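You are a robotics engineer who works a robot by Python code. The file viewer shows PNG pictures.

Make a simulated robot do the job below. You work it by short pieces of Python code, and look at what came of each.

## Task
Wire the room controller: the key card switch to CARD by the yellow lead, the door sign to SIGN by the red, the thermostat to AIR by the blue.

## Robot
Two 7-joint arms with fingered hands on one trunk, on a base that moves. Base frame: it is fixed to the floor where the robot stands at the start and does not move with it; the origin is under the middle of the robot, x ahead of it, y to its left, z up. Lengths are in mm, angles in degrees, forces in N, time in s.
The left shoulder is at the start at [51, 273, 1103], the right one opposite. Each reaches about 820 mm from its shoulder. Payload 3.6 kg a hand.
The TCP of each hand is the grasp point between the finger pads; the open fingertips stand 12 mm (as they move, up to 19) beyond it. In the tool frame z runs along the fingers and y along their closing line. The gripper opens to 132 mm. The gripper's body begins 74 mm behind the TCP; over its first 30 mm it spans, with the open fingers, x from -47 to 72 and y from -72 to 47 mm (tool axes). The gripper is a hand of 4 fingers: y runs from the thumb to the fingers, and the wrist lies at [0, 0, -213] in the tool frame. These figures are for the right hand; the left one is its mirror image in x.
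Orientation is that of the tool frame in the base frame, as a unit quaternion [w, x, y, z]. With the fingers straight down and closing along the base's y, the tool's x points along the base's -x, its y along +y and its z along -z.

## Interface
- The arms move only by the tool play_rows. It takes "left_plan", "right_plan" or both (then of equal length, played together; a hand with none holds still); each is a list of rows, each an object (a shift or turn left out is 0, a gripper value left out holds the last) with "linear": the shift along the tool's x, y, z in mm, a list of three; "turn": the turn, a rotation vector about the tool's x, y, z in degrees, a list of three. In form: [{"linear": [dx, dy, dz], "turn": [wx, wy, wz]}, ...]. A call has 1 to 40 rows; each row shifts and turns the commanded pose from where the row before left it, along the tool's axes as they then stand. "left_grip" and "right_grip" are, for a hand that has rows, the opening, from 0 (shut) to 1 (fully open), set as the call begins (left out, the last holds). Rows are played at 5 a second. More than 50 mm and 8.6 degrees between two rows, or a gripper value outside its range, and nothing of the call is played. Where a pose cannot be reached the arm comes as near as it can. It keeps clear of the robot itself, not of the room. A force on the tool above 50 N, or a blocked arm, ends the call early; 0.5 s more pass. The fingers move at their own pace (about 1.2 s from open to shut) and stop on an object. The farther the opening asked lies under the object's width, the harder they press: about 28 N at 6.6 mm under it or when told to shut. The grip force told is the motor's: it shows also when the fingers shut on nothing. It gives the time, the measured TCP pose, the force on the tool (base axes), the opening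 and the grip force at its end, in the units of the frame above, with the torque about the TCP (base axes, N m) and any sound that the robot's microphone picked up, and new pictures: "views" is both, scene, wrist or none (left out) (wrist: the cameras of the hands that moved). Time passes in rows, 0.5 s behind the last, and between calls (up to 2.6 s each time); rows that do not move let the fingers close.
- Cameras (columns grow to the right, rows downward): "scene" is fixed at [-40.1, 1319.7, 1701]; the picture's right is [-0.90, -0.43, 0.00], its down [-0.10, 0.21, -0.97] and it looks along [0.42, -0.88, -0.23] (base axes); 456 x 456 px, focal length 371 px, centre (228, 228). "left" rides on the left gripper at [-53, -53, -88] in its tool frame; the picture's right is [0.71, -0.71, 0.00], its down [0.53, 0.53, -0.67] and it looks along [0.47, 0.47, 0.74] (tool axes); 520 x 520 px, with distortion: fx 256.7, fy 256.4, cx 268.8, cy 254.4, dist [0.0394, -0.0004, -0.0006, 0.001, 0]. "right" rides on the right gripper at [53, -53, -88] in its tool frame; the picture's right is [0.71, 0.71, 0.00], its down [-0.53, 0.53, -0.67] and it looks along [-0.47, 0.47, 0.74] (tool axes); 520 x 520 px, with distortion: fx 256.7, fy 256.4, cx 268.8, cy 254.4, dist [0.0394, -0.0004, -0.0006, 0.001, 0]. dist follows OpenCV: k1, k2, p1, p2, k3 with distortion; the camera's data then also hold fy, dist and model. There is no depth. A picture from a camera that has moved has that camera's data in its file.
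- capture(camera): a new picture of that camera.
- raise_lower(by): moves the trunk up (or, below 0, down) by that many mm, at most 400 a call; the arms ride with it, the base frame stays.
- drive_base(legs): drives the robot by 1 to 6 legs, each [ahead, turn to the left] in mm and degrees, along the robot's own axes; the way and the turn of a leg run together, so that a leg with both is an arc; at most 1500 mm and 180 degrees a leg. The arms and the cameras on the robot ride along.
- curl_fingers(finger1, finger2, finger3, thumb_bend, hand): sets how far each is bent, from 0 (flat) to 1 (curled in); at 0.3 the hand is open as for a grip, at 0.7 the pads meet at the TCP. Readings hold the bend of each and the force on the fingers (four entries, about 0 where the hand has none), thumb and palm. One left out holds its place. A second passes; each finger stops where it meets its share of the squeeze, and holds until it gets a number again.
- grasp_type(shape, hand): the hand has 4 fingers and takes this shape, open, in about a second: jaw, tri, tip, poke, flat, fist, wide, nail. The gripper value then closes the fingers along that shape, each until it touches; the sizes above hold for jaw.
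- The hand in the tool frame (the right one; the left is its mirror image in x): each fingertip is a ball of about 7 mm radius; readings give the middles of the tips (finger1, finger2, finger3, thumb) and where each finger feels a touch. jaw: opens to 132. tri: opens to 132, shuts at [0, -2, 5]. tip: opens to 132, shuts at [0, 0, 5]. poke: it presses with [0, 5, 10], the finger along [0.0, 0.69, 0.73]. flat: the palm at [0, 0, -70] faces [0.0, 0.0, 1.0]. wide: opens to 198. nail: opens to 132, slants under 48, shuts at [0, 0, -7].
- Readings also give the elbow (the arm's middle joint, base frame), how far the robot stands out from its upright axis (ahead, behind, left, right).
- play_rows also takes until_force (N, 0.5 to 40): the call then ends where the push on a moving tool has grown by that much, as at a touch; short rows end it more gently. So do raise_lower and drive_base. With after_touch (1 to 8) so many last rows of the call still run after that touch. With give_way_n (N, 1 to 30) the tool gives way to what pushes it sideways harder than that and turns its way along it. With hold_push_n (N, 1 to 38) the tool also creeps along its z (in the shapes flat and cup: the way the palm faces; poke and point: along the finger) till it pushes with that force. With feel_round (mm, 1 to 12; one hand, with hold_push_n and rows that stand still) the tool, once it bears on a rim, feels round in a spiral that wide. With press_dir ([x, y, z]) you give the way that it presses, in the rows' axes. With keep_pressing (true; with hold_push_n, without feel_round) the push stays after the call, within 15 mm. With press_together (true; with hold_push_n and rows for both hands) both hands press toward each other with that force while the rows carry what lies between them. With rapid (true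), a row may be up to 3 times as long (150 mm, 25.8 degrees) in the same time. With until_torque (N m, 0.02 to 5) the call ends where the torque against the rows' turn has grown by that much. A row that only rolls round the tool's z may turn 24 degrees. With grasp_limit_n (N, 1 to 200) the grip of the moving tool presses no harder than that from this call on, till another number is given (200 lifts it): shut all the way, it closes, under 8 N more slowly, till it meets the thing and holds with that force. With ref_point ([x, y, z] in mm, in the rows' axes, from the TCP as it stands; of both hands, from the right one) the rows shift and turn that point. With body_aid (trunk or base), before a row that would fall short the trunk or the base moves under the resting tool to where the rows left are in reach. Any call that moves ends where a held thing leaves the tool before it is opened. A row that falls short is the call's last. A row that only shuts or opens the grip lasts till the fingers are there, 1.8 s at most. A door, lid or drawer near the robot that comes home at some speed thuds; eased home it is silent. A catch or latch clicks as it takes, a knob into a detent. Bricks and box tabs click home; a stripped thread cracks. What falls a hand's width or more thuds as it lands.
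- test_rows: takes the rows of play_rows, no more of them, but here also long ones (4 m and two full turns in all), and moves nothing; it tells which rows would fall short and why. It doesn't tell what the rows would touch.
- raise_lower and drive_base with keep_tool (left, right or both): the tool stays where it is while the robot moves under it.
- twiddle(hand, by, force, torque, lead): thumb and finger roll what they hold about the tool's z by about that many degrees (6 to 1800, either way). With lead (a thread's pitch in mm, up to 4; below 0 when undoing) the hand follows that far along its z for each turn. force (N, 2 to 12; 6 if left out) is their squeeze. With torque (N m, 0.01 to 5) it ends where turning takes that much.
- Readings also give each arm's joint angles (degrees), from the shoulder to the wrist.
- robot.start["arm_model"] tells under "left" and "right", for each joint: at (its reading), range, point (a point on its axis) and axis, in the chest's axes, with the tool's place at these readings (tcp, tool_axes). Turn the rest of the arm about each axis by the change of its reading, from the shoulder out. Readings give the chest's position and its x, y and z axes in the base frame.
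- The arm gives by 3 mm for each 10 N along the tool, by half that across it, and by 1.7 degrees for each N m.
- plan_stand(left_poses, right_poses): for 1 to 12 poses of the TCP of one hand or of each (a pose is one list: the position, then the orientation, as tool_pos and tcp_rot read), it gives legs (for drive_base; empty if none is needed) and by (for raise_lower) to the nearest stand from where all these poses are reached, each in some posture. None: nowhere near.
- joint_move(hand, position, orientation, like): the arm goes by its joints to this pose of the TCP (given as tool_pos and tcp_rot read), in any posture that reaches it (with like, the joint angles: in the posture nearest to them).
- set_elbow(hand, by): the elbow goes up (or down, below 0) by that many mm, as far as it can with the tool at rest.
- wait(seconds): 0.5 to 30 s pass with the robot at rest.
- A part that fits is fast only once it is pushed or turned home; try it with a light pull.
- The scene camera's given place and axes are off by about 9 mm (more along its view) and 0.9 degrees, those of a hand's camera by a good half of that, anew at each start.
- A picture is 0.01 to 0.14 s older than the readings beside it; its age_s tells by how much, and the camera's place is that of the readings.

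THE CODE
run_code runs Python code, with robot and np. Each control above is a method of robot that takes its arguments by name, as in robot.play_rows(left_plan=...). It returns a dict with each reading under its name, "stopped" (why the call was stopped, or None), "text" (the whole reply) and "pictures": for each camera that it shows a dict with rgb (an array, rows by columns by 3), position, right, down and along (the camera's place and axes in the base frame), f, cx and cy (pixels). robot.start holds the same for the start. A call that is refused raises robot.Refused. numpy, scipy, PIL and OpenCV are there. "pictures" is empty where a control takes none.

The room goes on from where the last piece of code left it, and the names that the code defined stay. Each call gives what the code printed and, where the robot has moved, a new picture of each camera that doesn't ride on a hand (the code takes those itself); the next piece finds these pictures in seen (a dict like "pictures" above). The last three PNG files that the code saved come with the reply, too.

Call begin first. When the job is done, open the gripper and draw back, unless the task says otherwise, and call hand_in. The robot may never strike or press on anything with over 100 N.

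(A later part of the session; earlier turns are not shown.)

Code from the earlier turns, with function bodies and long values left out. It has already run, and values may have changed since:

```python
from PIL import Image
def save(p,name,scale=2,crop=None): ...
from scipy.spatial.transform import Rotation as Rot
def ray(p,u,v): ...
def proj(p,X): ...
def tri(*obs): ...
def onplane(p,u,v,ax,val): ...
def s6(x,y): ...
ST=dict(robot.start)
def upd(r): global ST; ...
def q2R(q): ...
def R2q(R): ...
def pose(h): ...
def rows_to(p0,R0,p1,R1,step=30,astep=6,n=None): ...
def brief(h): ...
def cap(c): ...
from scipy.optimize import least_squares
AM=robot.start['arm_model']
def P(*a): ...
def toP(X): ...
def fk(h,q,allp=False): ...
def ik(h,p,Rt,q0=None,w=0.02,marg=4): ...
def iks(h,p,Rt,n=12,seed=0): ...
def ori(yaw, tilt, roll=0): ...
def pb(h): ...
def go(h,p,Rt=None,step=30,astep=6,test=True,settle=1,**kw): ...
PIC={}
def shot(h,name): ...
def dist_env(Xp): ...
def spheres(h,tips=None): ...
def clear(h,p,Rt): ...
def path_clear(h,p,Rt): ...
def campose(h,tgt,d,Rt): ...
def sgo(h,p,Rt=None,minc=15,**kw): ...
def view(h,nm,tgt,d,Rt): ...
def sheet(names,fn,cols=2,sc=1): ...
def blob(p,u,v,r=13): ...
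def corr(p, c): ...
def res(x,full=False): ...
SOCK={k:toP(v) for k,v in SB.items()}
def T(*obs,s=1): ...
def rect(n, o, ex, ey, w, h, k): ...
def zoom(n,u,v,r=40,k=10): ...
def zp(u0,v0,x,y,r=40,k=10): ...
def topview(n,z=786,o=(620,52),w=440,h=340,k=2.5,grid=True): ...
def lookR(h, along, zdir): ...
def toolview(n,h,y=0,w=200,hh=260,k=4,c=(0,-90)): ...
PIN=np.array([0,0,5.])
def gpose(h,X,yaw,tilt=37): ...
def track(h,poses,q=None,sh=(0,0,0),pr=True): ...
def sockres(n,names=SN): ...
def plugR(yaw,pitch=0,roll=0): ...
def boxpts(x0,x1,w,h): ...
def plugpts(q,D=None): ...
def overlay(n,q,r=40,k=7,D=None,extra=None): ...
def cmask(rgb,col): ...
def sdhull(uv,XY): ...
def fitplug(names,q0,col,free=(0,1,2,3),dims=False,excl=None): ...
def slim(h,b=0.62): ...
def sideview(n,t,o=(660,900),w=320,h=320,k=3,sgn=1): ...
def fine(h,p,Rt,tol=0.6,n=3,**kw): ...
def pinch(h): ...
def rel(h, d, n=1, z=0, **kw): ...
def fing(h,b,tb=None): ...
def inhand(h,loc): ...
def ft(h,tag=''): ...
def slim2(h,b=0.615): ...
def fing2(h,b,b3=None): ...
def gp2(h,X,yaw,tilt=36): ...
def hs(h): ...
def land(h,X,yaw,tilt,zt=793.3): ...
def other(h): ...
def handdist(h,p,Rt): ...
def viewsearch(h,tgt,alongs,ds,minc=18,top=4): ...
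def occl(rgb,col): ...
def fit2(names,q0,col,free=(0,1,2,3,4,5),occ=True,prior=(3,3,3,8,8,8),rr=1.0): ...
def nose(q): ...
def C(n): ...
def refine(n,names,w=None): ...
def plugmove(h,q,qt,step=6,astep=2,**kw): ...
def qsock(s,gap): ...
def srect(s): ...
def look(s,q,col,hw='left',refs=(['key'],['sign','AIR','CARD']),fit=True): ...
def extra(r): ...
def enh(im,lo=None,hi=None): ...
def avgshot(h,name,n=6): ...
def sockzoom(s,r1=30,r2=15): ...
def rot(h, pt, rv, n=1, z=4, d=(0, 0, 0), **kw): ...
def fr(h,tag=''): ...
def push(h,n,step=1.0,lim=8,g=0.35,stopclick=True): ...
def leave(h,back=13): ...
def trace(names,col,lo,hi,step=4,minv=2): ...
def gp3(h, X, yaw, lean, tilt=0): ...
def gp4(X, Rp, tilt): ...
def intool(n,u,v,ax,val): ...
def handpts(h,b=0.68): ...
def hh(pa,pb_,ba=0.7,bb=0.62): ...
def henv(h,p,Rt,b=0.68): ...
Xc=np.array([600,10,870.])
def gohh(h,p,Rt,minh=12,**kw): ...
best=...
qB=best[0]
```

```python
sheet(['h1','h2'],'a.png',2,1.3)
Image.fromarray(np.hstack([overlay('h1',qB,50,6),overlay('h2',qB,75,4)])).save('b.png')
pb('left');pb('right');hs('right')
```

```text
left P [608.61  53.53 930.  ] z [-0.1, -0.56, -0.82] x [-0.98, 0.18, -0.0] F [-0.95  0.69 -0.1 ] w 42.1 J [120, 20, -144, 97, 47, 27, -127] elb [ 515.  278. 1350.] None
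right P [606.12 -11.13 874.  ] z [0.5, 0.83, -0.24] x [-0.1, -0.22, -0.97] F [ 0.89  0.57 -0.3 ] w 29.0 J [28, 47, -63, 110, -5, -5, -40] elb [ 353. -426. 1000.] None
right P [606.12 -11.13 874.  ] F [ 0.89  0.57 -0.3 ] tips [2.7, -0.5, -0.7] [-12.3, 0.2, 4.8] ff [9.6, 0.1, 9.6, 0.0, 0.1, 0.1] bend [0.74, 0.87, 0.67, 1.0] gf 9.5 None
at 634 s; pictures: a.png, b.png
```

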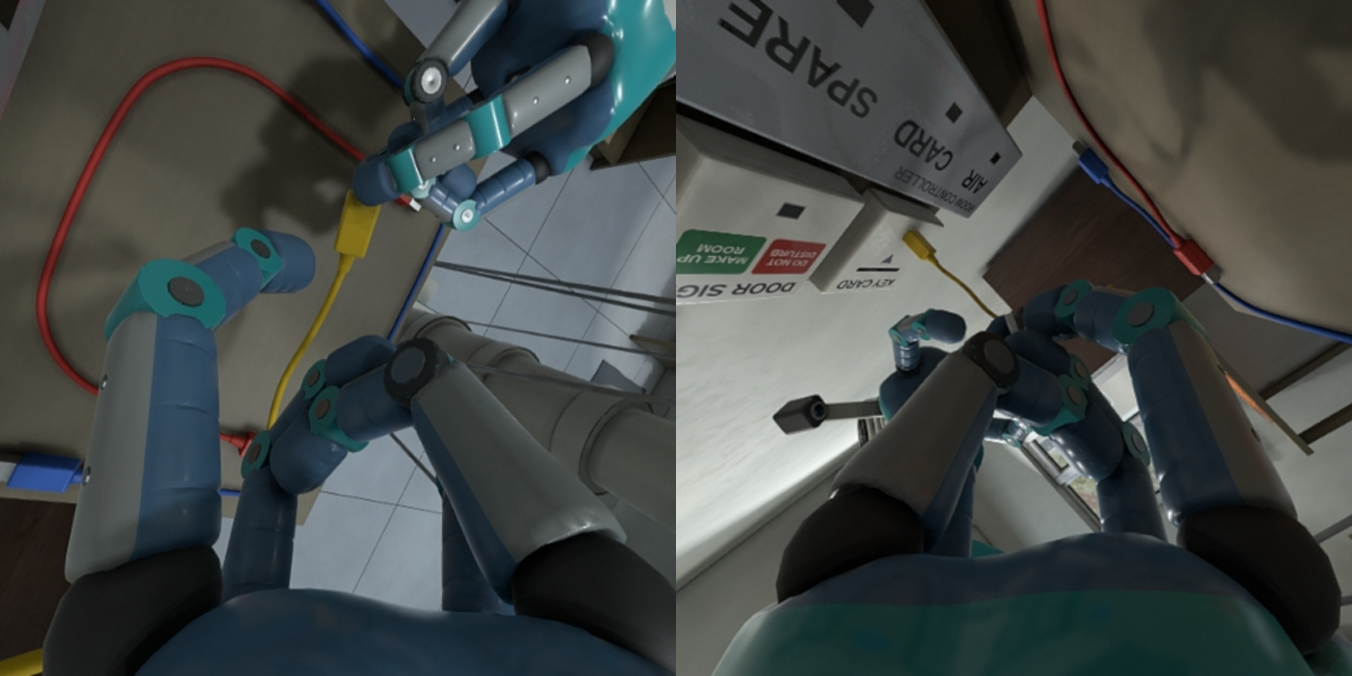

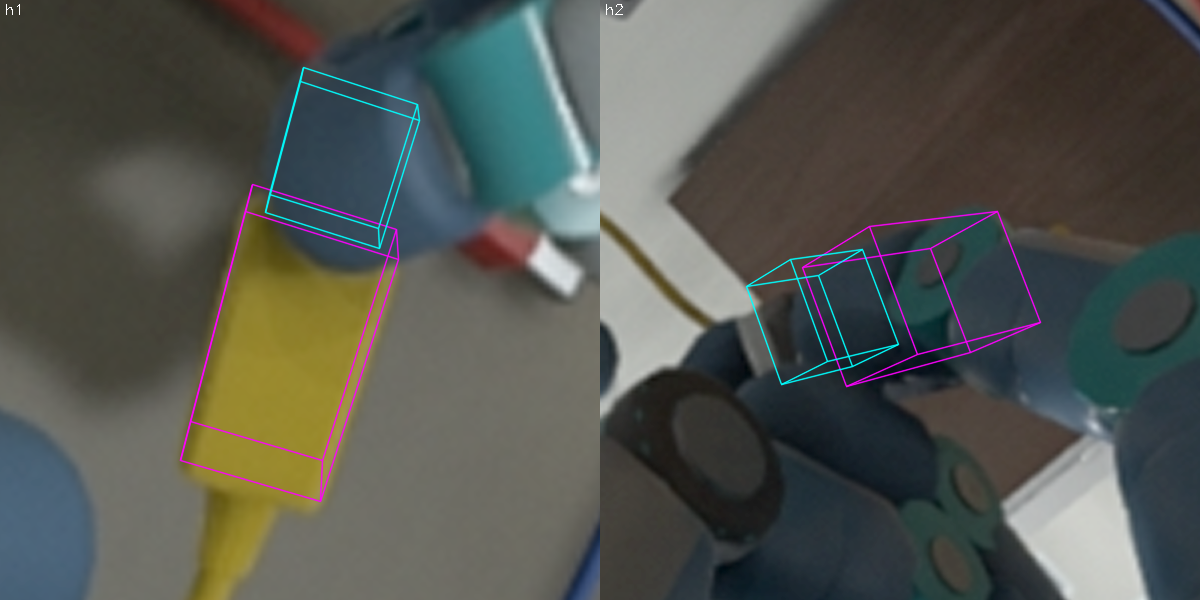

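```python
def interp(a,b,n):
    rv=Rot.from_matrix(a[1].T@b[1]).as_rotvec()
    return [(a[0]+(b[0]-a[0])*s,a[1]@Rot.from_rotvec(rv*s).as_matrix()) for s in np.linspace(0,1,n+1)[1:]]
for ang in [(-68.7,24,-15),(-60,12,0)]:
    Rp=plugR(*ang);G=gp4(qB[:3]-3*Rp[:,0]+Rp[:,2],Rp,35)
    ins=gp2('left',SOCK['CARD']-[45,0,0],0,35)
    print(ang,hh(pose('right'),G),henv('left',*G),henv('left',*ins))
    track('left',interp(pose('left'),G,3)+interp(G,ins,6))
print(AM['left']['range'])
```

```text
(-68.7, 24, -15) 12.209507297817499 62.947321173689716 36.769882213471874
[606.  42. 909.] [ 109   27 -135   98   53   19 -133] err 0.0 elb [ 536.  331. 1301.] wr [ 618.  189. 1063.]
[603.  30. 889.] [  93   34 -120   99   57   11 -142] err 0.0 elb [ 542.  390. 1227.] wr [ 600.  199. 1018.]
[600.  18. 868.] [  71   38 -100   98   54    1 -147] err 0.0 elb [ 517.  440. 1126.] wr [577. 202. 973.]
[615.  31. 865.] [  59   39  -84  103   40  -20 -137] err 0.0 elb [ 490.  463. 1078.] wr [560. 198. 985.]
[630.  43. 862.] [  54   37  -77  106   31  -36 -126] err 0.0 elb [ 478.  461. 1055.] wr [548. 186. 997.]
[645.  56. 859.] [  52   34  -73  107   26  -50 -117] err 0.0 elb [ 477.  448. 1044.] wr [ 541.  169. 1008.]
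[660.  69. 857.] [  53   31  -72  106   23  -63 -109] err 0.0 elb [ 482.  429. 1039.] wr [ 542.  146. 1016.]
[676.  82. 854.] [  54   26  -71  101   23  -75 -103] err 0.0 elb [ 489.  404. 1038.] wr [ 551.  121. 1022.]
[691.  95. 851.] [ 56  21 -70  94  24 -85 -98] err 0.0 elb [ 496.  375. 1039.] wr [ 568.   95. 1025.]
(-60, 12, 0) 6.918664070983283 74.22456576457148 36.769882213471874
[605.  41. 910.] [ 108   29 -129  103   49    4 -130] err 0.0 elb [ 535.  344. 1303.] wr [ 595.  175. 1076.]
[602.  29. 890.] [  89   35 -109  108   34  -19 -121] err 0.0 elb [ 541.  400. 1217.] wr [ 558.  167. 1046.]
[598.  16. 870.] [  75   33  -99  110   20  -37 -109] err 0.0 elb [ 530.  411. 1142.] wr [ 521.  151. 1015.]
[614.  29. 867.] [  74   33  -97  110   21  -45 -104] err 0.0 elb [ 529.  411. 1134.] wr [ 519.  146. 1017.]
[629.  43. 864.] [ 73  32 -95 109  23 -52 -99] err 0.0 elb [ 528.  407. 1128.] wr [ 520.  139. 1019.]
[644.  56. 860.] [ 72  31 -93 107  25 -59 -94] err 0.0 elb [ 528.  400. 1124.] wr [ 526.  129. 1021.]
[660.  69. 857.] [ 72  29 -91 104  28 -66 -90] err 0.0 elb [ 529.  391. 1120.] wr [ 536.  118. 1023.]
[675.  82. 854.] [ 72  27 -90 100  32 -71 -86] err 0.0 elb [ 530.  381. 1116.] wr [ 550.  107. 1024.]
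[691.  95. 851.] [ 72  24 -88  95  36 -76 -82] err 0.0 elb [ 530.  368. 1112.] wr [ 568.   95. 1025.]
[[-66.0, 170.0], [-23.0, 147.0], [-147.0, 147.0], [2.0, 144.0], [-164.0, 164.0], [-115.0, 115.0], [-172.0, 172.0]]
at 634 s; pictures: none, as the robot has not moved
```

```python
Rp=plugR(-68.7,24,-15);G=gp4(qB[:3]-3*Rp[:,0]+Rp[:,2],Rp,35)
zb=P(Rp[:,2])
gohh('left',G[0]+zb*45-G[1][:,2]*10,G[1],step=15,astep=4,settle=3);pb('left');avgshot('left','h3',3)
gohh('left',G[0]+zb*20-G[1][:,2]*5,G[1],step=10,astep=4,settle=3,minh=10);pb('left');avgshot('left','h4',3);shot('right','h5')
for r0 in (-22,-5,10):
    q,e=fit2(['h1','h3','h4'],np.r_[qB[:5],r0],'y');print(q,e)
q,e=fit2(['h1','h3','h4'],qB,'y')
Image.fromarray(np.vstack([np.hstack([overlay(n,q,50,5) for n in ['h1','h3','h4']]),np.hstack([zoom(n,*proj(C(n),P(q[:3]+plugR(*q[3:6])[:,0]*5))[0],50,5) for n in ['h1','h3','h4']])])).save('b.png')
sheet(['h4','h5'],'a.png',2,1.3)
```

```text
hands 41.6 env 62.2
left P [604.12  48.47 912.8 ] z [0.11, -0.87, -0.48] x [-0.94, -0.25, 0.24] F [ 0.51 -0.77  0.9 ] w 41.9 J [78, 45, -104, 106, 54, 4, -142] elb [ 516.  465. 1176.] None
hands 23.0 env 67.3
left P [602.86  28.64 886.5 ] z [0.11, -0.86, -0.49] x [-0.94, -0.26, 0.23] F [ 0.2  -0.37 -0.5 ] w 41.9 J [73, 41, -101, 102, 52, 1, -144] elb [ 517.  450. 1148.] None
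[603.58  13.31 873.11 -70.53  19.74 -28.21] 0.1833679116219049
[603.49  13.3  872.91 -65.27  27.37 -30.45] 0.18839547142628968
[603.45  13.74 873.51 -60.7   31.71  27.29] 0.27950629166117813
at 639 s; pictures: scene, b.png, a.png
```

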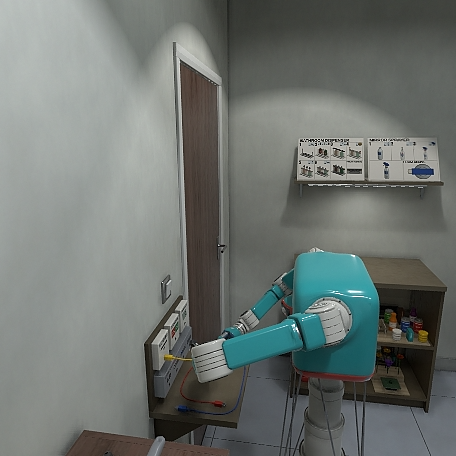

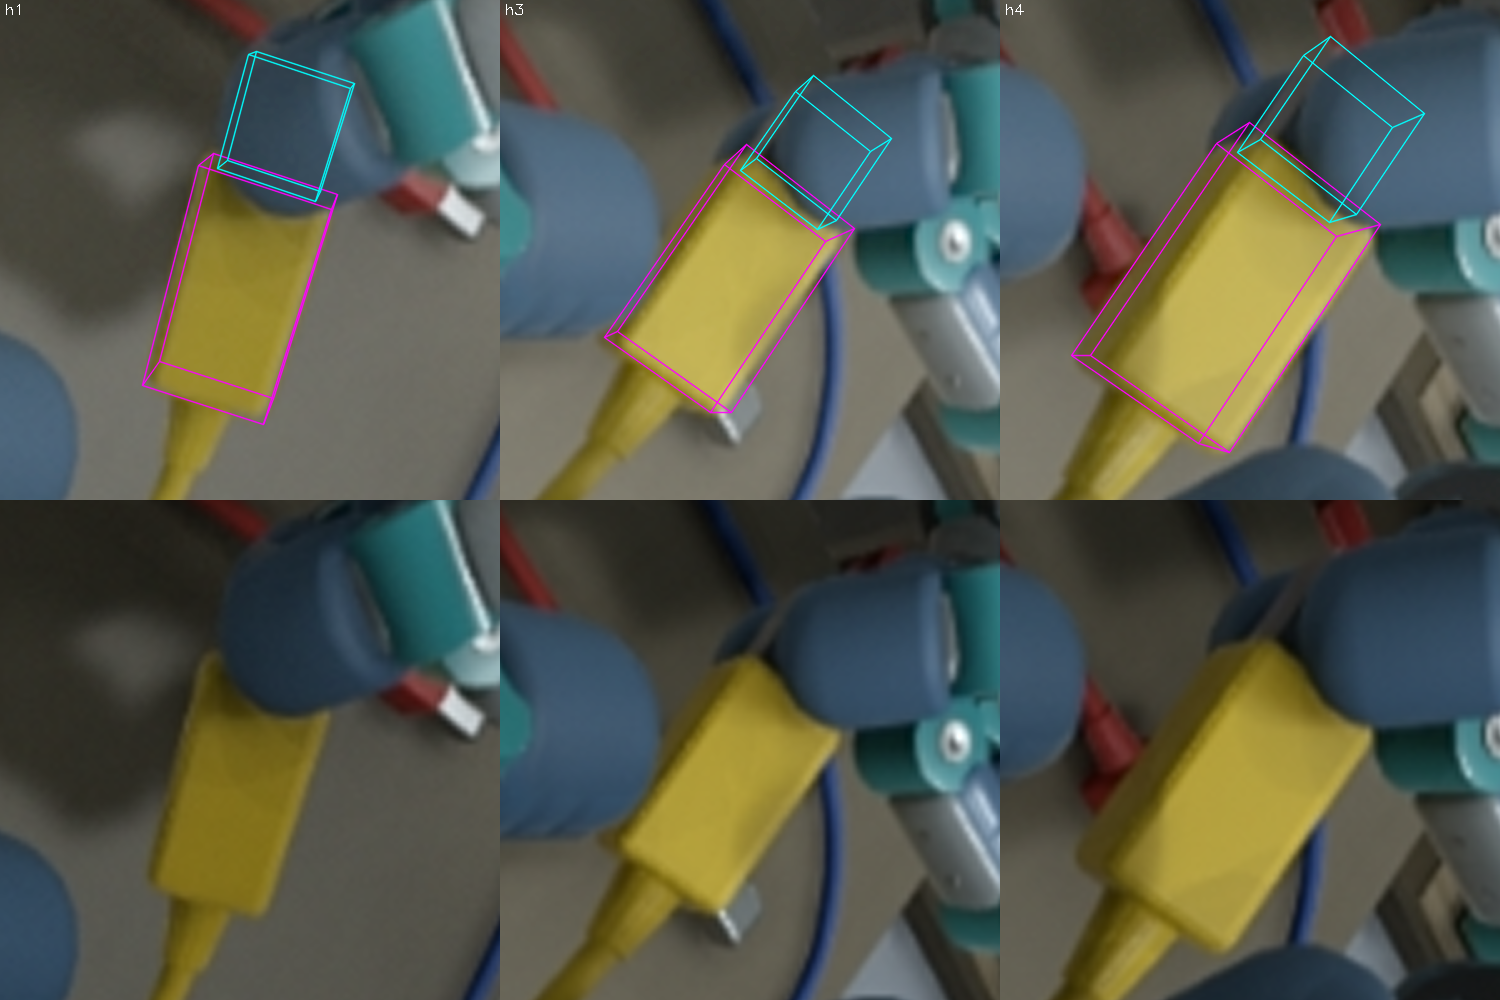

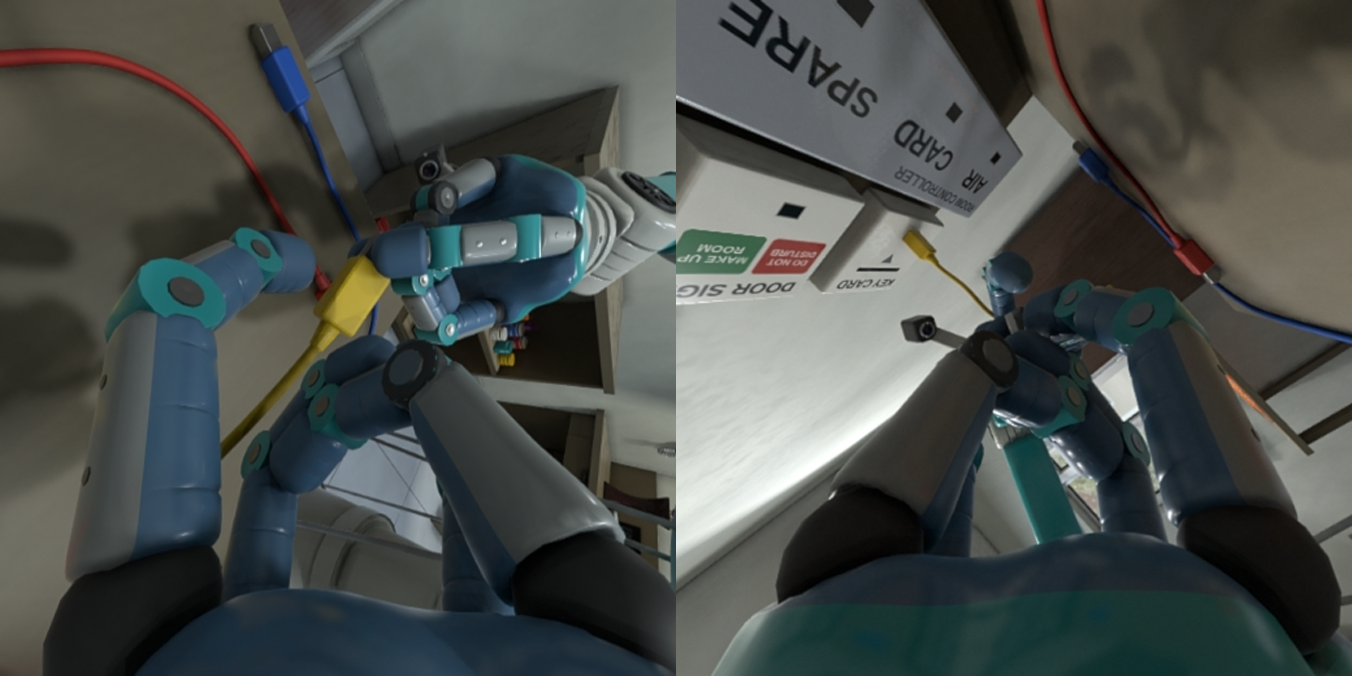

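```python
cen={n:proj(C(n),P(q[:3]+plugR(*q[3:6])[:,0]*5))[0] for n in ['h1','h3','h4']}
off={'h1':0,'h3':500,'h4':1000}
ob=[('h4',(-1,1,1),1112,878),('h4',(-1,-1,1),1222,953),('h4',(1,1,1),1272,643),('h4',(1,-1,1),1373,735),('h4',(-1,1,-1),1077,857),
    ('h3',(-1,1,1),620,852),('h3',(-1,-1,1),715,913),('h3',(1,1,1),752,657),('h3',(1,-1,1),841,735),('h3',(-1,1,-1),600,840),('h1',(1,1,1),205,651)]
def f(x):
    Rp=plugR(*x[3:6]);o=[]
    for n,s,a,b in ob:
        X=x[:3]+Rp@(np.array(s)*(np.array([26.5,16,12.3])/2-0.4))
        o+=list(proj(C(n),P(X))[0]-(cen[n]+np.array([a-off[n],b-500])/5-50))
    return np.array(o)
s=least_squares(f,qB);print(s.x,np.round(s.fun,1));qC=s.x
q2,e=fit2(['h1','h3','h4'],qC,'y',prior=(1,1,1,2,2,2));print(q2,e)
Image.fromarray(np.vstack([np.hstack([overlay(n,qC,50,5) for n in ['h1','h3','h4']]),np.hstack([overlay(n,q2,50,5) for n in ['h1','h3','h4']])])).save('b.png')
print(nose(qC),qC[:3]+plugR(*qC[3:])[:,0]*19, inhand('right',ST['right_fingertips'][0]),inhand('right',ST['right_fingertips'][2]))
```

```text
[602.51  12.33 871.28 -69.18  20.66 -17.69] [-1.2 -2.1  0.8 -0.3 -3.1 -0.2 -1.   0.2 -1.2 -1.   2.1 -2.   3.1  0.2
  0.2  0.6  1.1  0.8  0.8 -1.   1.5  4.9]
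[603.49  13.22 872.94 -70.11  20.42 -28.43] 0.1958699220834062
[610.97  -9.93 880.26] [608.83  -4.29 877.98] [606.05 -12.5  871.56] [609.75  -4.27 884.76]
at 639 s; pictures: b.png
```

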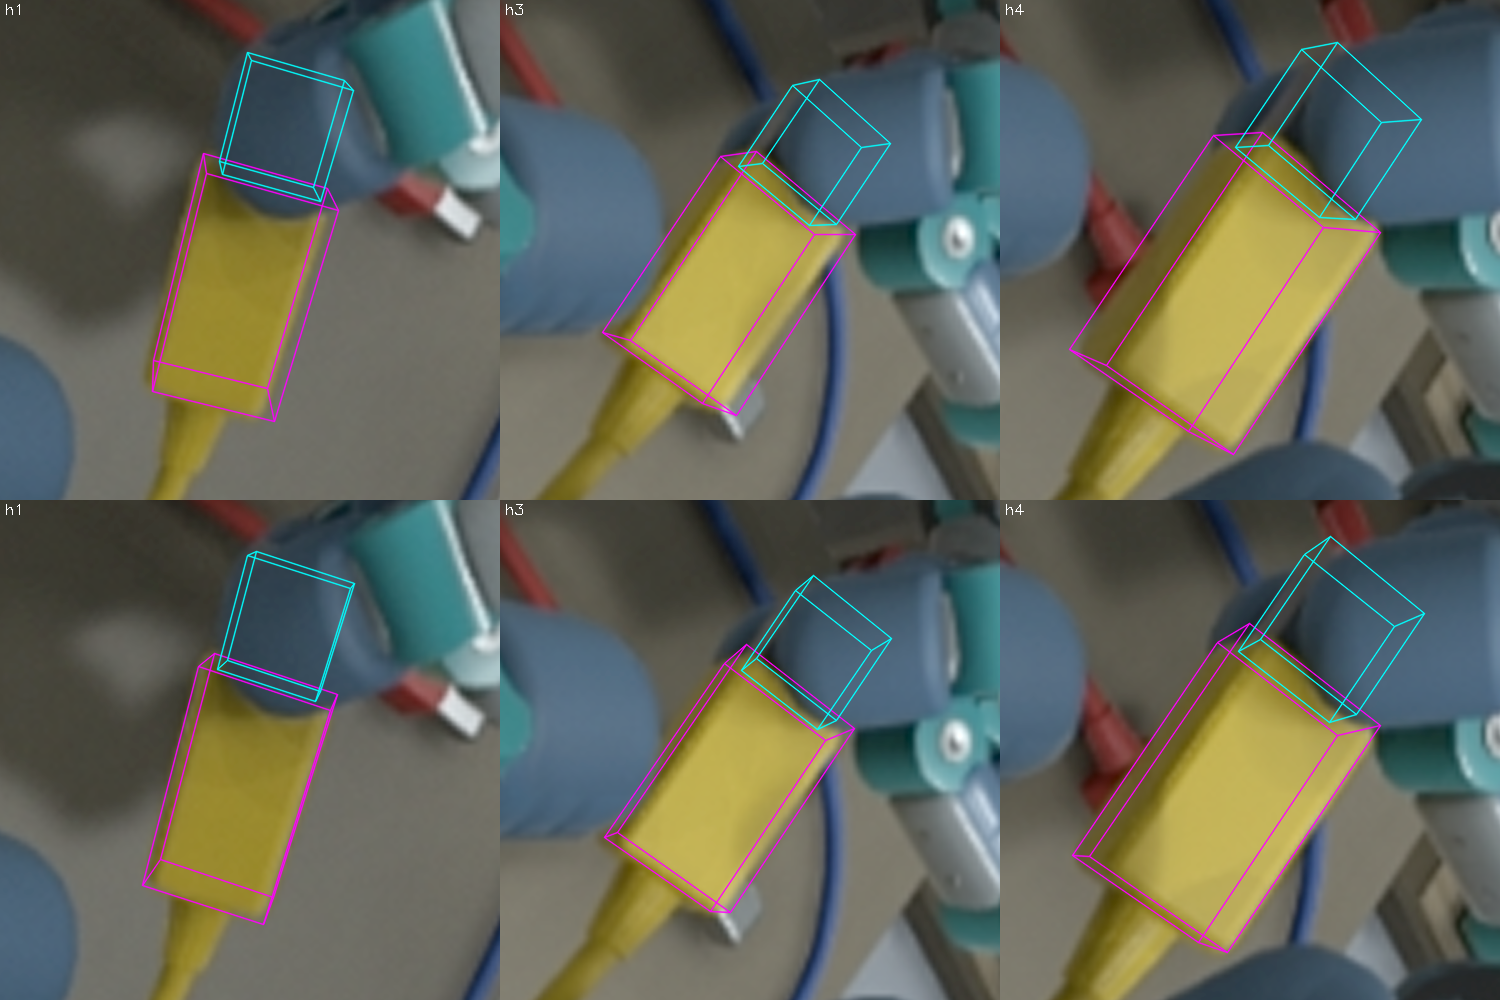

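```python
Rp=plugR(-69,21,-17);G=gp4(qC[:3]-3.5*Rp[:,0]+0.5*Rp[:,2],Rp,35)
fing2('left',0.6)
gohh('left',G[0]+P(Rp[:,2])*12,G[1],step=6,astep=2,settle=2,minh=5)
gohh('left',*G,step=4,astep=2,settle=3,minh=3,until_force=2);fine('left',*G);hs('left');hs('right')
avgshot('left','h6',3)
q,e=fit2(['h3','h4','h6'],qC,'y',prior=(1,1,1,2,2,2));print(q,e)
Image.fromarray(np.hstack([overlay('h6',qC,100,3,extra=np.array([inhand('left',PIN)])),zoom('h6',*proj(C('h6'),P(qC[:3]))[0],100,3)])).save('b.png')
save(cap('scene'),'s.png',6,(130,280,270,430))
```

```text
hands 17.5 env 63.7
hands 13.7 env 65.5
left P [603.15  20.65 871.8 ] F [-0.33  0.3   0.5 ] tips [-23.2, 0.7, 5.2] [23.7, 1.0, 6.6] ff [0.1, 0.0, 0.1, 0.0, 0.0, 0.0] bend [0.6, 0.86, 0.6, 1.0] gf 0.1 None
right P [606.22 -11.16 874.  ] F [ 0.54  0.05 -0.5 ] tips [2.7, -0.5, -0.7] [-12.3, 0.2, 4.8] ff [9.7, 0.0, 9.5, 0.2, 0.0, 0.0] bend [0.74, 0.87, 0.67, 1.0] gf 9.2 None
[600.29   9.62 867.55 -68.34  23.22 -22.87] 0.2371182806391058
at 644 s; pictures: scene, b.png, s.png
```

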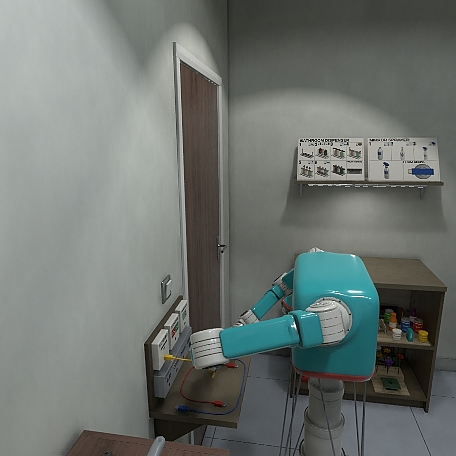

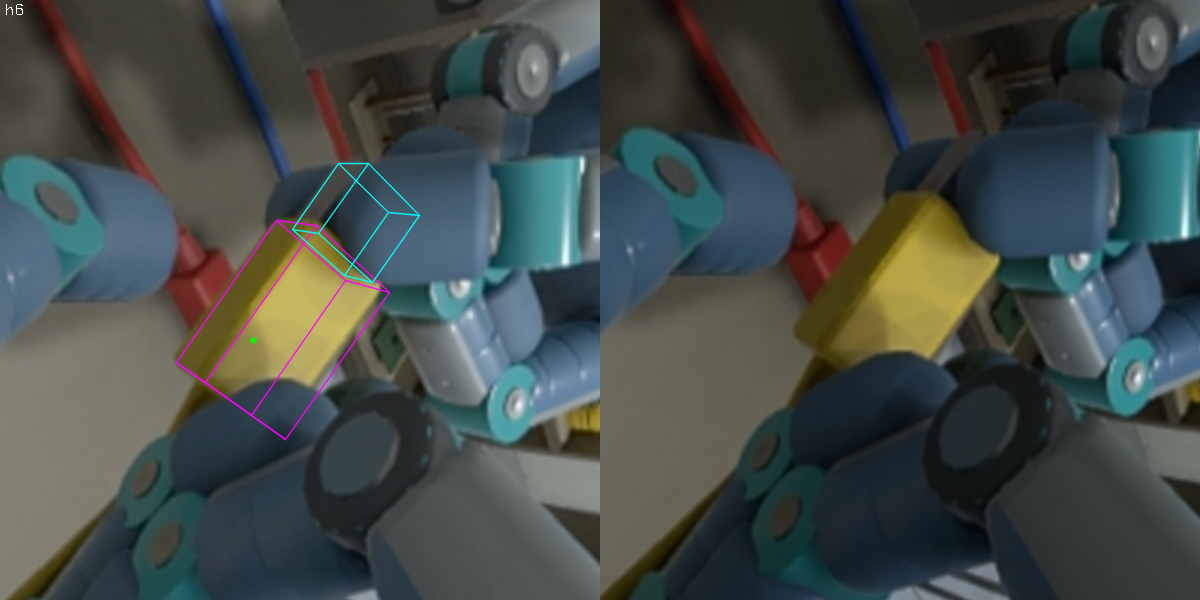

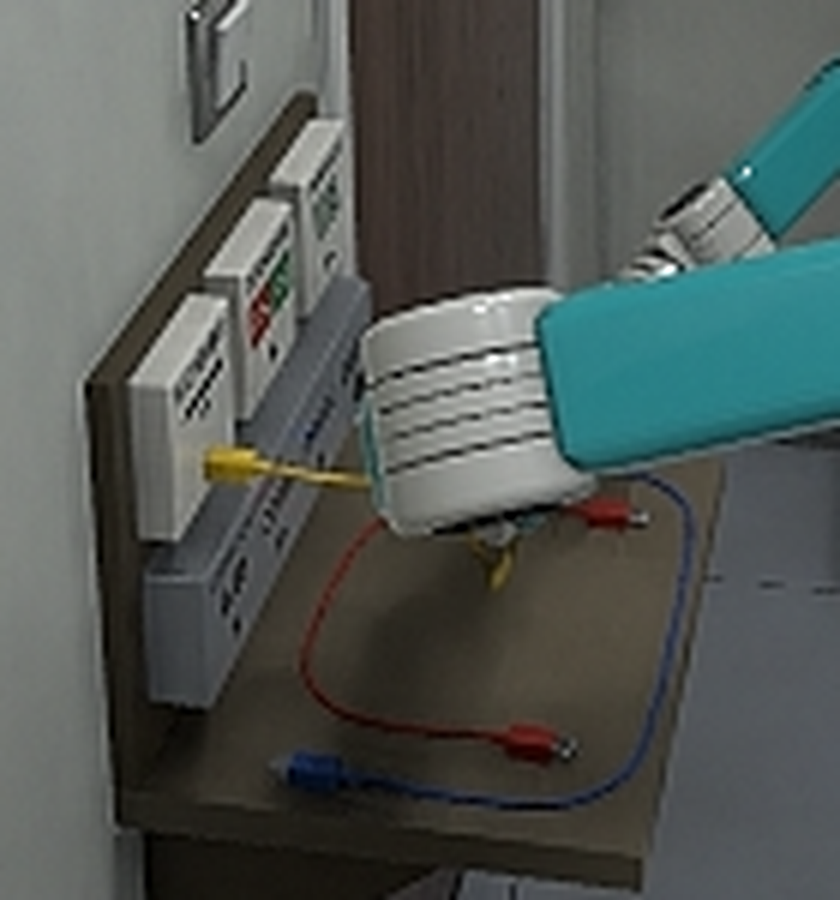

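```python
c6=proj(C('h6'),P(qC[:3]))[0]
ob=[((1,1,1),934,192),((1,-1,1),1000,258),((-1,1,1),830,360),((-1,1,-1),794,333),((1,1,-1),900,193)]
pc=(inhand('right',ST['right_fingertips'][0])+inhand('right',ST['right_fingertips'][2]))/2
def f(x):
    Rp=plugR(*x[3:6]);o=[]
    for s,a,b in ob:
        X=x[:3]+Rp@(np.array(s)*(np.array([26.5,16,12.3])/2-0.5))
        o+=list(proj(C('h6'),P(X))[0]-(c6+np.array([a-600,b])/3-100))
    l=Rp.T@(pc-x[:3]);o+=[(l[0]-22)/2,l[1]/2,l[2]/0.7]
    return np.array(o)
s=least_squares(f,qC);print(s.x,np.round(s.fun,1));qD=s.x
print('pinch in plug',plugR(*qD[3:]).T@(inhand('left',PIN)-qD[:3]))
Image.fromarray(overlay('h6',qD,100,4,extra=np.array([inhand('left',PIN)]))).save('b.png')
```

```text
[603.14  12.2  871.24 -69.17  18.69 -13.94] [ 0.1  2.4 -0.3  0.4  0.6 -2.7  1.6 -0.1 -2.3 -0.1  0.1 -1.4 -1.2]
pinch in plug [-4.28  1.96 -0.28]
at 644 s; pictures: b.png
```

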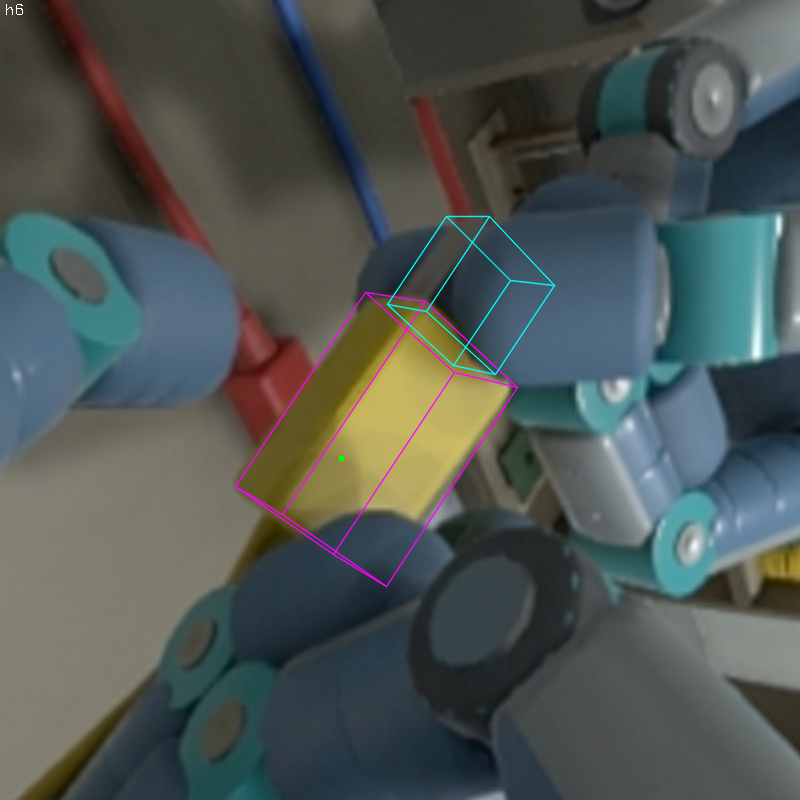

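```python
Rp=plugR(*qD[3:])
rel('left',Rp@np.array([1.0,-1.5,-0.8]),2,3)
fing2('left',0.64);hs('left');hs('right');shot('left','h7')
fing2('left',0.8);upd(robot.wait(seconds=0.6));hs('left');hs('right');shot('left','h8')
print([ (k,ST[k]) for k in ST if 'touch' in k])
Image.fromarray(np.hstack([zoom(n,250,240,100,3) for n in ['h7','h8']])).save('b.png')
```

```text
left P [600.36  18.95 872.3 ] F [ 0.21  0.36 -0.1 ] tips [-15.1, -0.4, 5.0] [17.0, 0.0, 6.0] ff [0.0, 0.0, 0.0, 0.1, 0.0, 0.0] bend [0.64, 0.86, 0.64, 1.0] gf 0.0 None
right P [606.25 -11.07 874.  ] F [ 0.14  0.48 -0.3 ] tips [2.7, -0.5, -0.7] [-12.3, 0.2, 4.8] ff [9.6, 0.0, 9.6, 0.0, 0.1, 0.1] bend [0.74, 0.87, 0.67, 1.0] gf 8.7 None
left P [600.41  18.73 872.2 ] F [ 1.65 -0.79  0.5 ] tips [-12.5, 0.5, 4.0] [11.4, -0.9, 4.3] ff [8.9, 0.2, 8.4, 0.1, 0.0, 0.1] bend [0.67, 0.86, 0.68, 1.0] gf 9.1 None
right P [606.21 -10.85 874.1 ] F [-0.59  0.48  0.8 ] tips [2.7, -0.5, -0.7] [-13.6, -0.4, 4.4] ff [8.9, 0.1, 9.7, 0.1, 0.1, 0.1] bend [0.74, 0.87, 0.67, 1.0] gf 9.1 None
[('left_touch', [[-7.9, 0.0, 4.5], None, [9.0, -0.1, 4.5], None]), ('right_touch', [[-1.1, 0.3, 1.8], None, [-8.7, 0.4, 3.9], None])]
at 648 s; pictures: scene, b.png
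```

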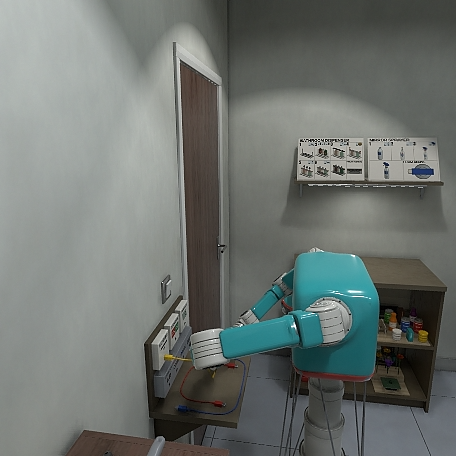

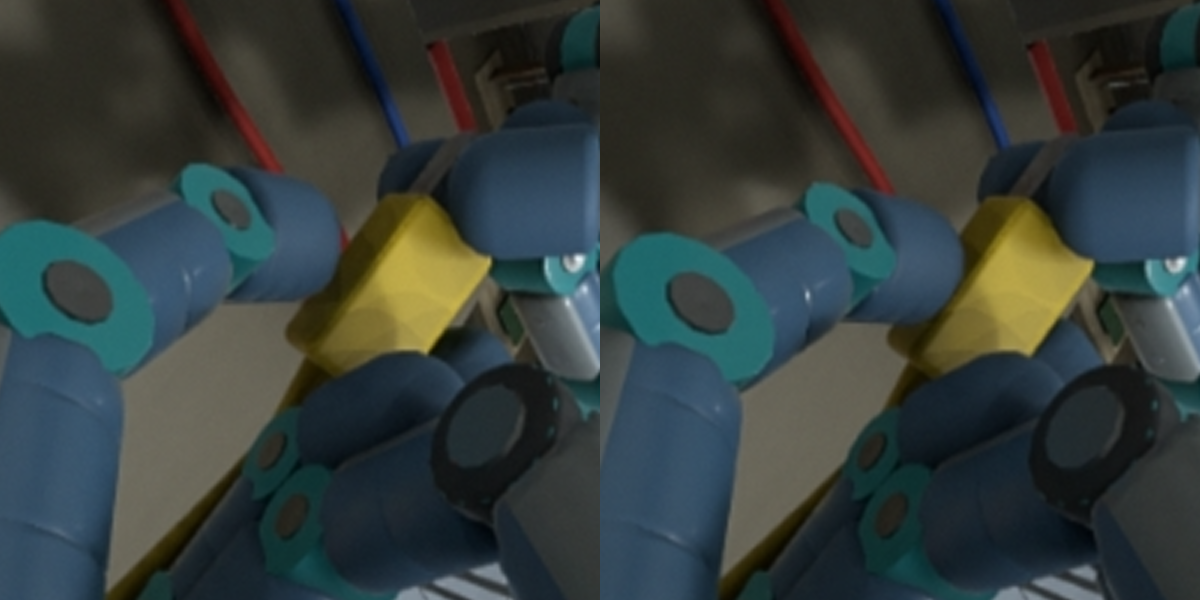

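```python
fing2('right',0.6);hs('left');hs('right')
p0,R0_=pose('right');gohh('right',p0-R0_[:,2]*45,R0_,step=8,settle=3,minh=3,until_force=4);hs('left');pb('right')
shot('left','h9');shot('right','h10')
q,e=fit2(['h9','h10'],qD,'y');print(q,e);qY2=q
Image.fromarray(np.vstack([np.hstack([overlay('h9',q,100,3),overlay('h10',q,75,4)]),np.hstack([zoom('h9',250,240,100,3),zoom('h10',*proj(C('h10'),P(q[:3]))[0],75,4)])])).save('b.png')
```

```text
left P [600.14  18.91 871.9 ] F [-0.28 -0.23 -0.4 ] tips [-12.5, 0.5, 4.0] [11.4, -0.9, 4.3] ff [9.2, 0.1, 9.0, 0.0, 0.0, 0.0] bend [0.68, 0.86, 0.68, 1.0] gf 9.1 None
right P [606.22 -11.16 873.9 ] F [-1.11  0.84 -0.1 ] tips [24.4, 0.6, 4.8] [-22.1, 0.1, 4.2] ff [0.0, 0.0, 0.0, 0.1, 0.0, 0.0] bend [0.6, 0.87, 0.6, 1.0] gf 0.2 None
hands 12.8 env 43.6
left P [600.14  18.91 872.  ] F [-0.14 -0.48 -0.3 ] tips [-12.5, 0.5, 4.0] [11.4, -0.9, 4.3] ff [9.4, 0.0, 9.0, 0.0, 0.0, 0.0] bend [0.67, 0.86, 0.68, 1.0] gf 9.2 None
right P [582.38 -47.46 885.1 ] z [0.5, 0.83, -0.24] x [-0.1, -0.22, -0.97] F [-0.34 -0.11 -0.3 ] w 39.7 J [24, 54, -61, 116, -6, -3, -40] elb [ 327. -459. 1016.] None
[601.87  11.71 871.93 -72.3   16.86 -17.99] 0.17408631237456068
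at 652 s; pictures: scene, b.png
```

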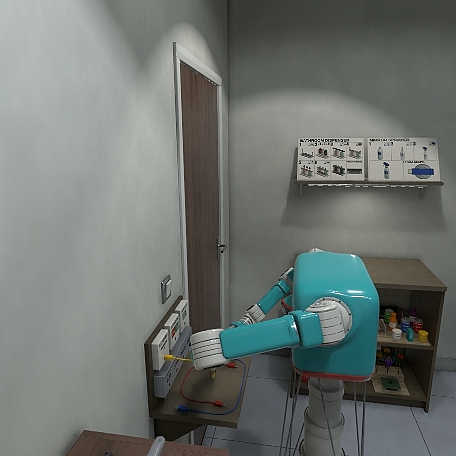

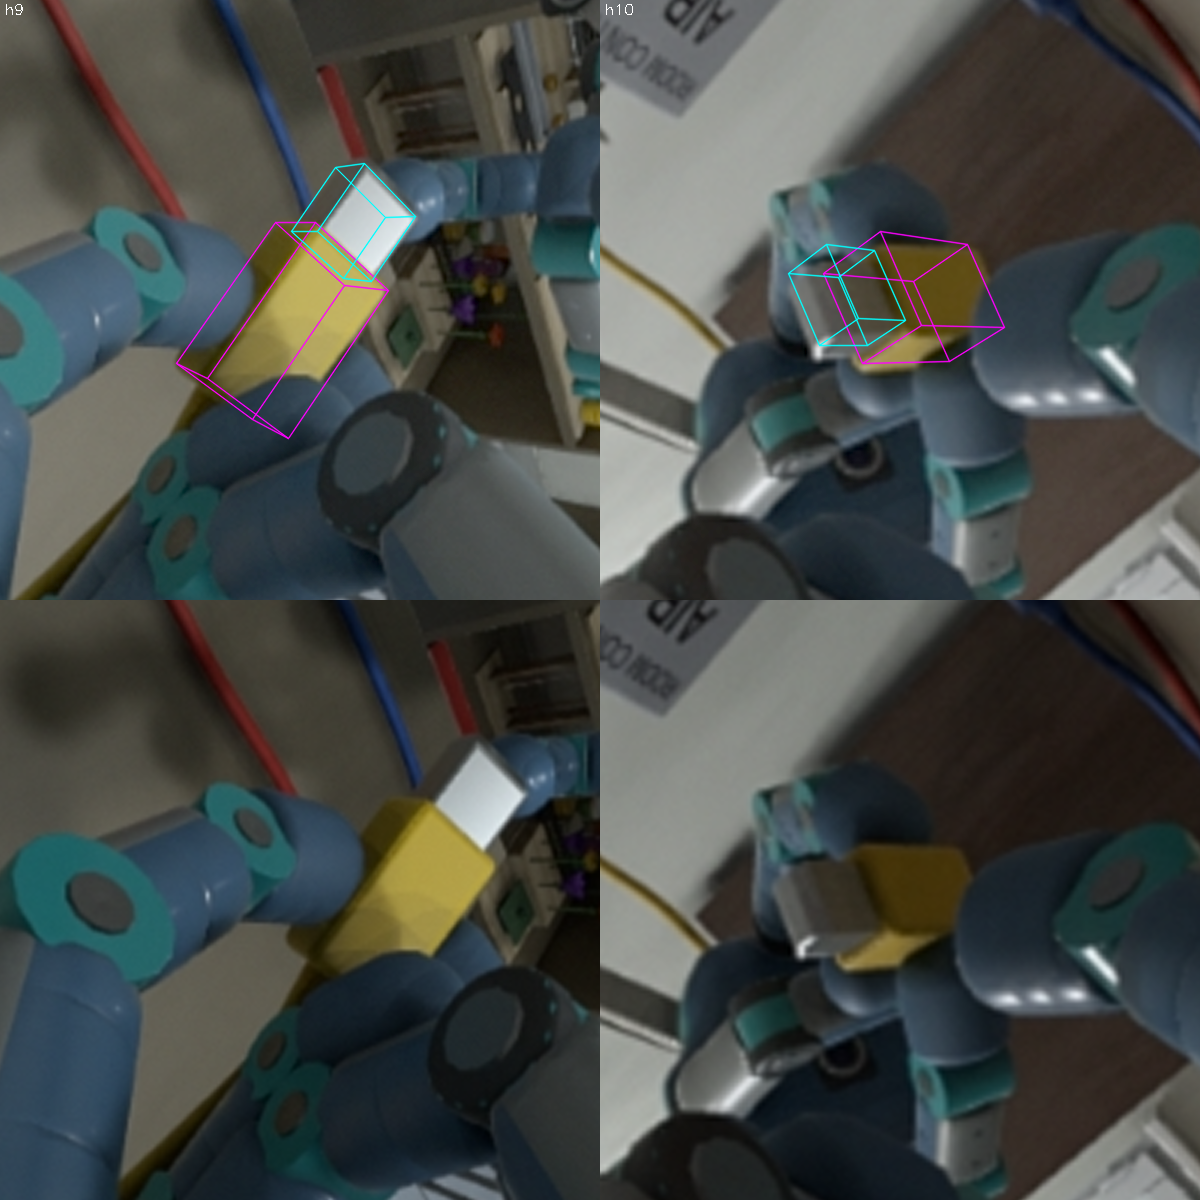

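```python
out=viewsearch('right',SOCK['CARD']-[15,0,0],[(0.45,1,0),(0.4,1,-0.15),(0.3,1,-0.1)],[190,210,230],top=8)
print(pose('right')[1], toP(pose('right')[0]))
```

```text
(190, array([ 0.37,  0.92, -0.14]), 60, 19, 22, array([ 52,  33, -70,  98,  28, -45, -43])) [697.3   25.79 854.21]
(210, array([ 0.29,  0.95, -0.1 ]), 60, 19, 38, array([ 55,  40, -75,  98,  32, -34, -45])) [697.77   4.42 852.93]
(210, array([0.41, 0.91, 0.  ]), 90, 26, 41, array([ 48,  37, -63,  91,  69, -36, -58])) [684.64   9.02 843.51]
(210, array([ 0.37,  0.92, -0.14]), 90, 22, 48, array([ 50,  34, -59,  90,  69, -49, -60])) [688.51   7.91 856.57]
(230, array([ 0.29,  0.95, -0.1 ]), 30, 32, 29, array([ 36,  37, -65, 103, -10, -36, -50])) [693.15 -14.87 855.95]
(230, array([0.41, 0.91, 0.  ]), 60, 34, 27, array([ 42,  39, -67, 104,  16, -38, -37])) [677.82  -9.84 843.92]
(230, array([ 0.29,  0.95, -0.1 ]), 0, 24, 27, array([ 17,  24, -48,  94, -61, -17, -49])) [693.58 -14.84 857.46]
(230, array([ 0.29,  0.95, -0.1 ]), 90, 20, 59, array([ 46,  35, -53,  87,  77, -51, -75])) [690.58 -14.25 854.43]
[[-0.04 -0.97  0.25]
 [-0.24  0.25  0.94]
 [-0.97 -0.03 -0.24]] [582.38 -47.46 885.1 ]
at 652 s; pictures: none, as the robot has not moved
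```

```python
o=out[5]
p0,R0_=pose('right')
gohh('right',P((630,-70,880)),R0_,step=15)
gohh('right',o[7]+P((0,-20,0)),o[8],step=15,astep=4,settle=2);pb('right')
qt=qsock('CARD',45);qt[2]+=10
qm=np.r_[(qY2[:3]+qt[:3])/2+[-10,0,8],-35,8,-8]
for a,b in [(qY2,qm),(qm,qt)]:
    r=plugmove('left',a,b,step=8,astep=3,until_force=4);pb('left');hs('left')
    if r['stopped']: break
shot('left','g1');shot('right','g2');sheet(['g1','g2'],'a.png',2,1.3)
save(cap('scene'),'s.png',6,(130,280,270,430))
```

```text
hands 38.4 env 58.4
hands 24.8 env 40.0
right P [677.9  -30.04 844.6 ] z [0.61, 0.54, -0.58] x [-0.51, -0.29, -0.81] F [-0.17  1.2   0.3 ] w 39.4 J [46, 44, -72, 106, 13, -35, -29] elb [ 427. -401. 1043.] None
left P [620.06  57.5  876.5 ] z [0.57, -0.48, -0.67] x [-0.55, -0.82, 0.11] F [-0.18 -0.26 -0.6 ] w 34.7 J [45, 32, -68, 116, 15, -63, -118] elb [ 455.  443. 1009.] None
left P [620.06  57.5  876.5 ] F [-0.18 -0.26 -0.6 ] tips [-12.5, 0.5, 4.0] [11.4, -0.9, 4.3] ff [9.2, 0.0, 9.0, 0.1, 0.0, 0.0] bend [0.67, 0.86, 0.68, 1.0] gf 9.4 None
left P [661.86  95.05 858.7 ] z [0.64, 0.05, -0.77] x [0.03, -1.0, -0.03] F [ 0.   0.  -0.3] w 34.7 J [47, 17, -64, 101, 9, -95, -102] elb [462. 368. 991.] None
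left P [661.86  95.05 858.7 ] F [ 0.   0.  -0.3] tips [-12.5, 0.5, 4.0] [11.4, -0.9, 4.3] ff [9.3, 0.0, 9.2, 0.0, 0.1, 0.0] bend [0.67, 0.86, 0.68, 1.0] gf 9.2 None
at 664 s; pictures: scene, a.png, s.png
```

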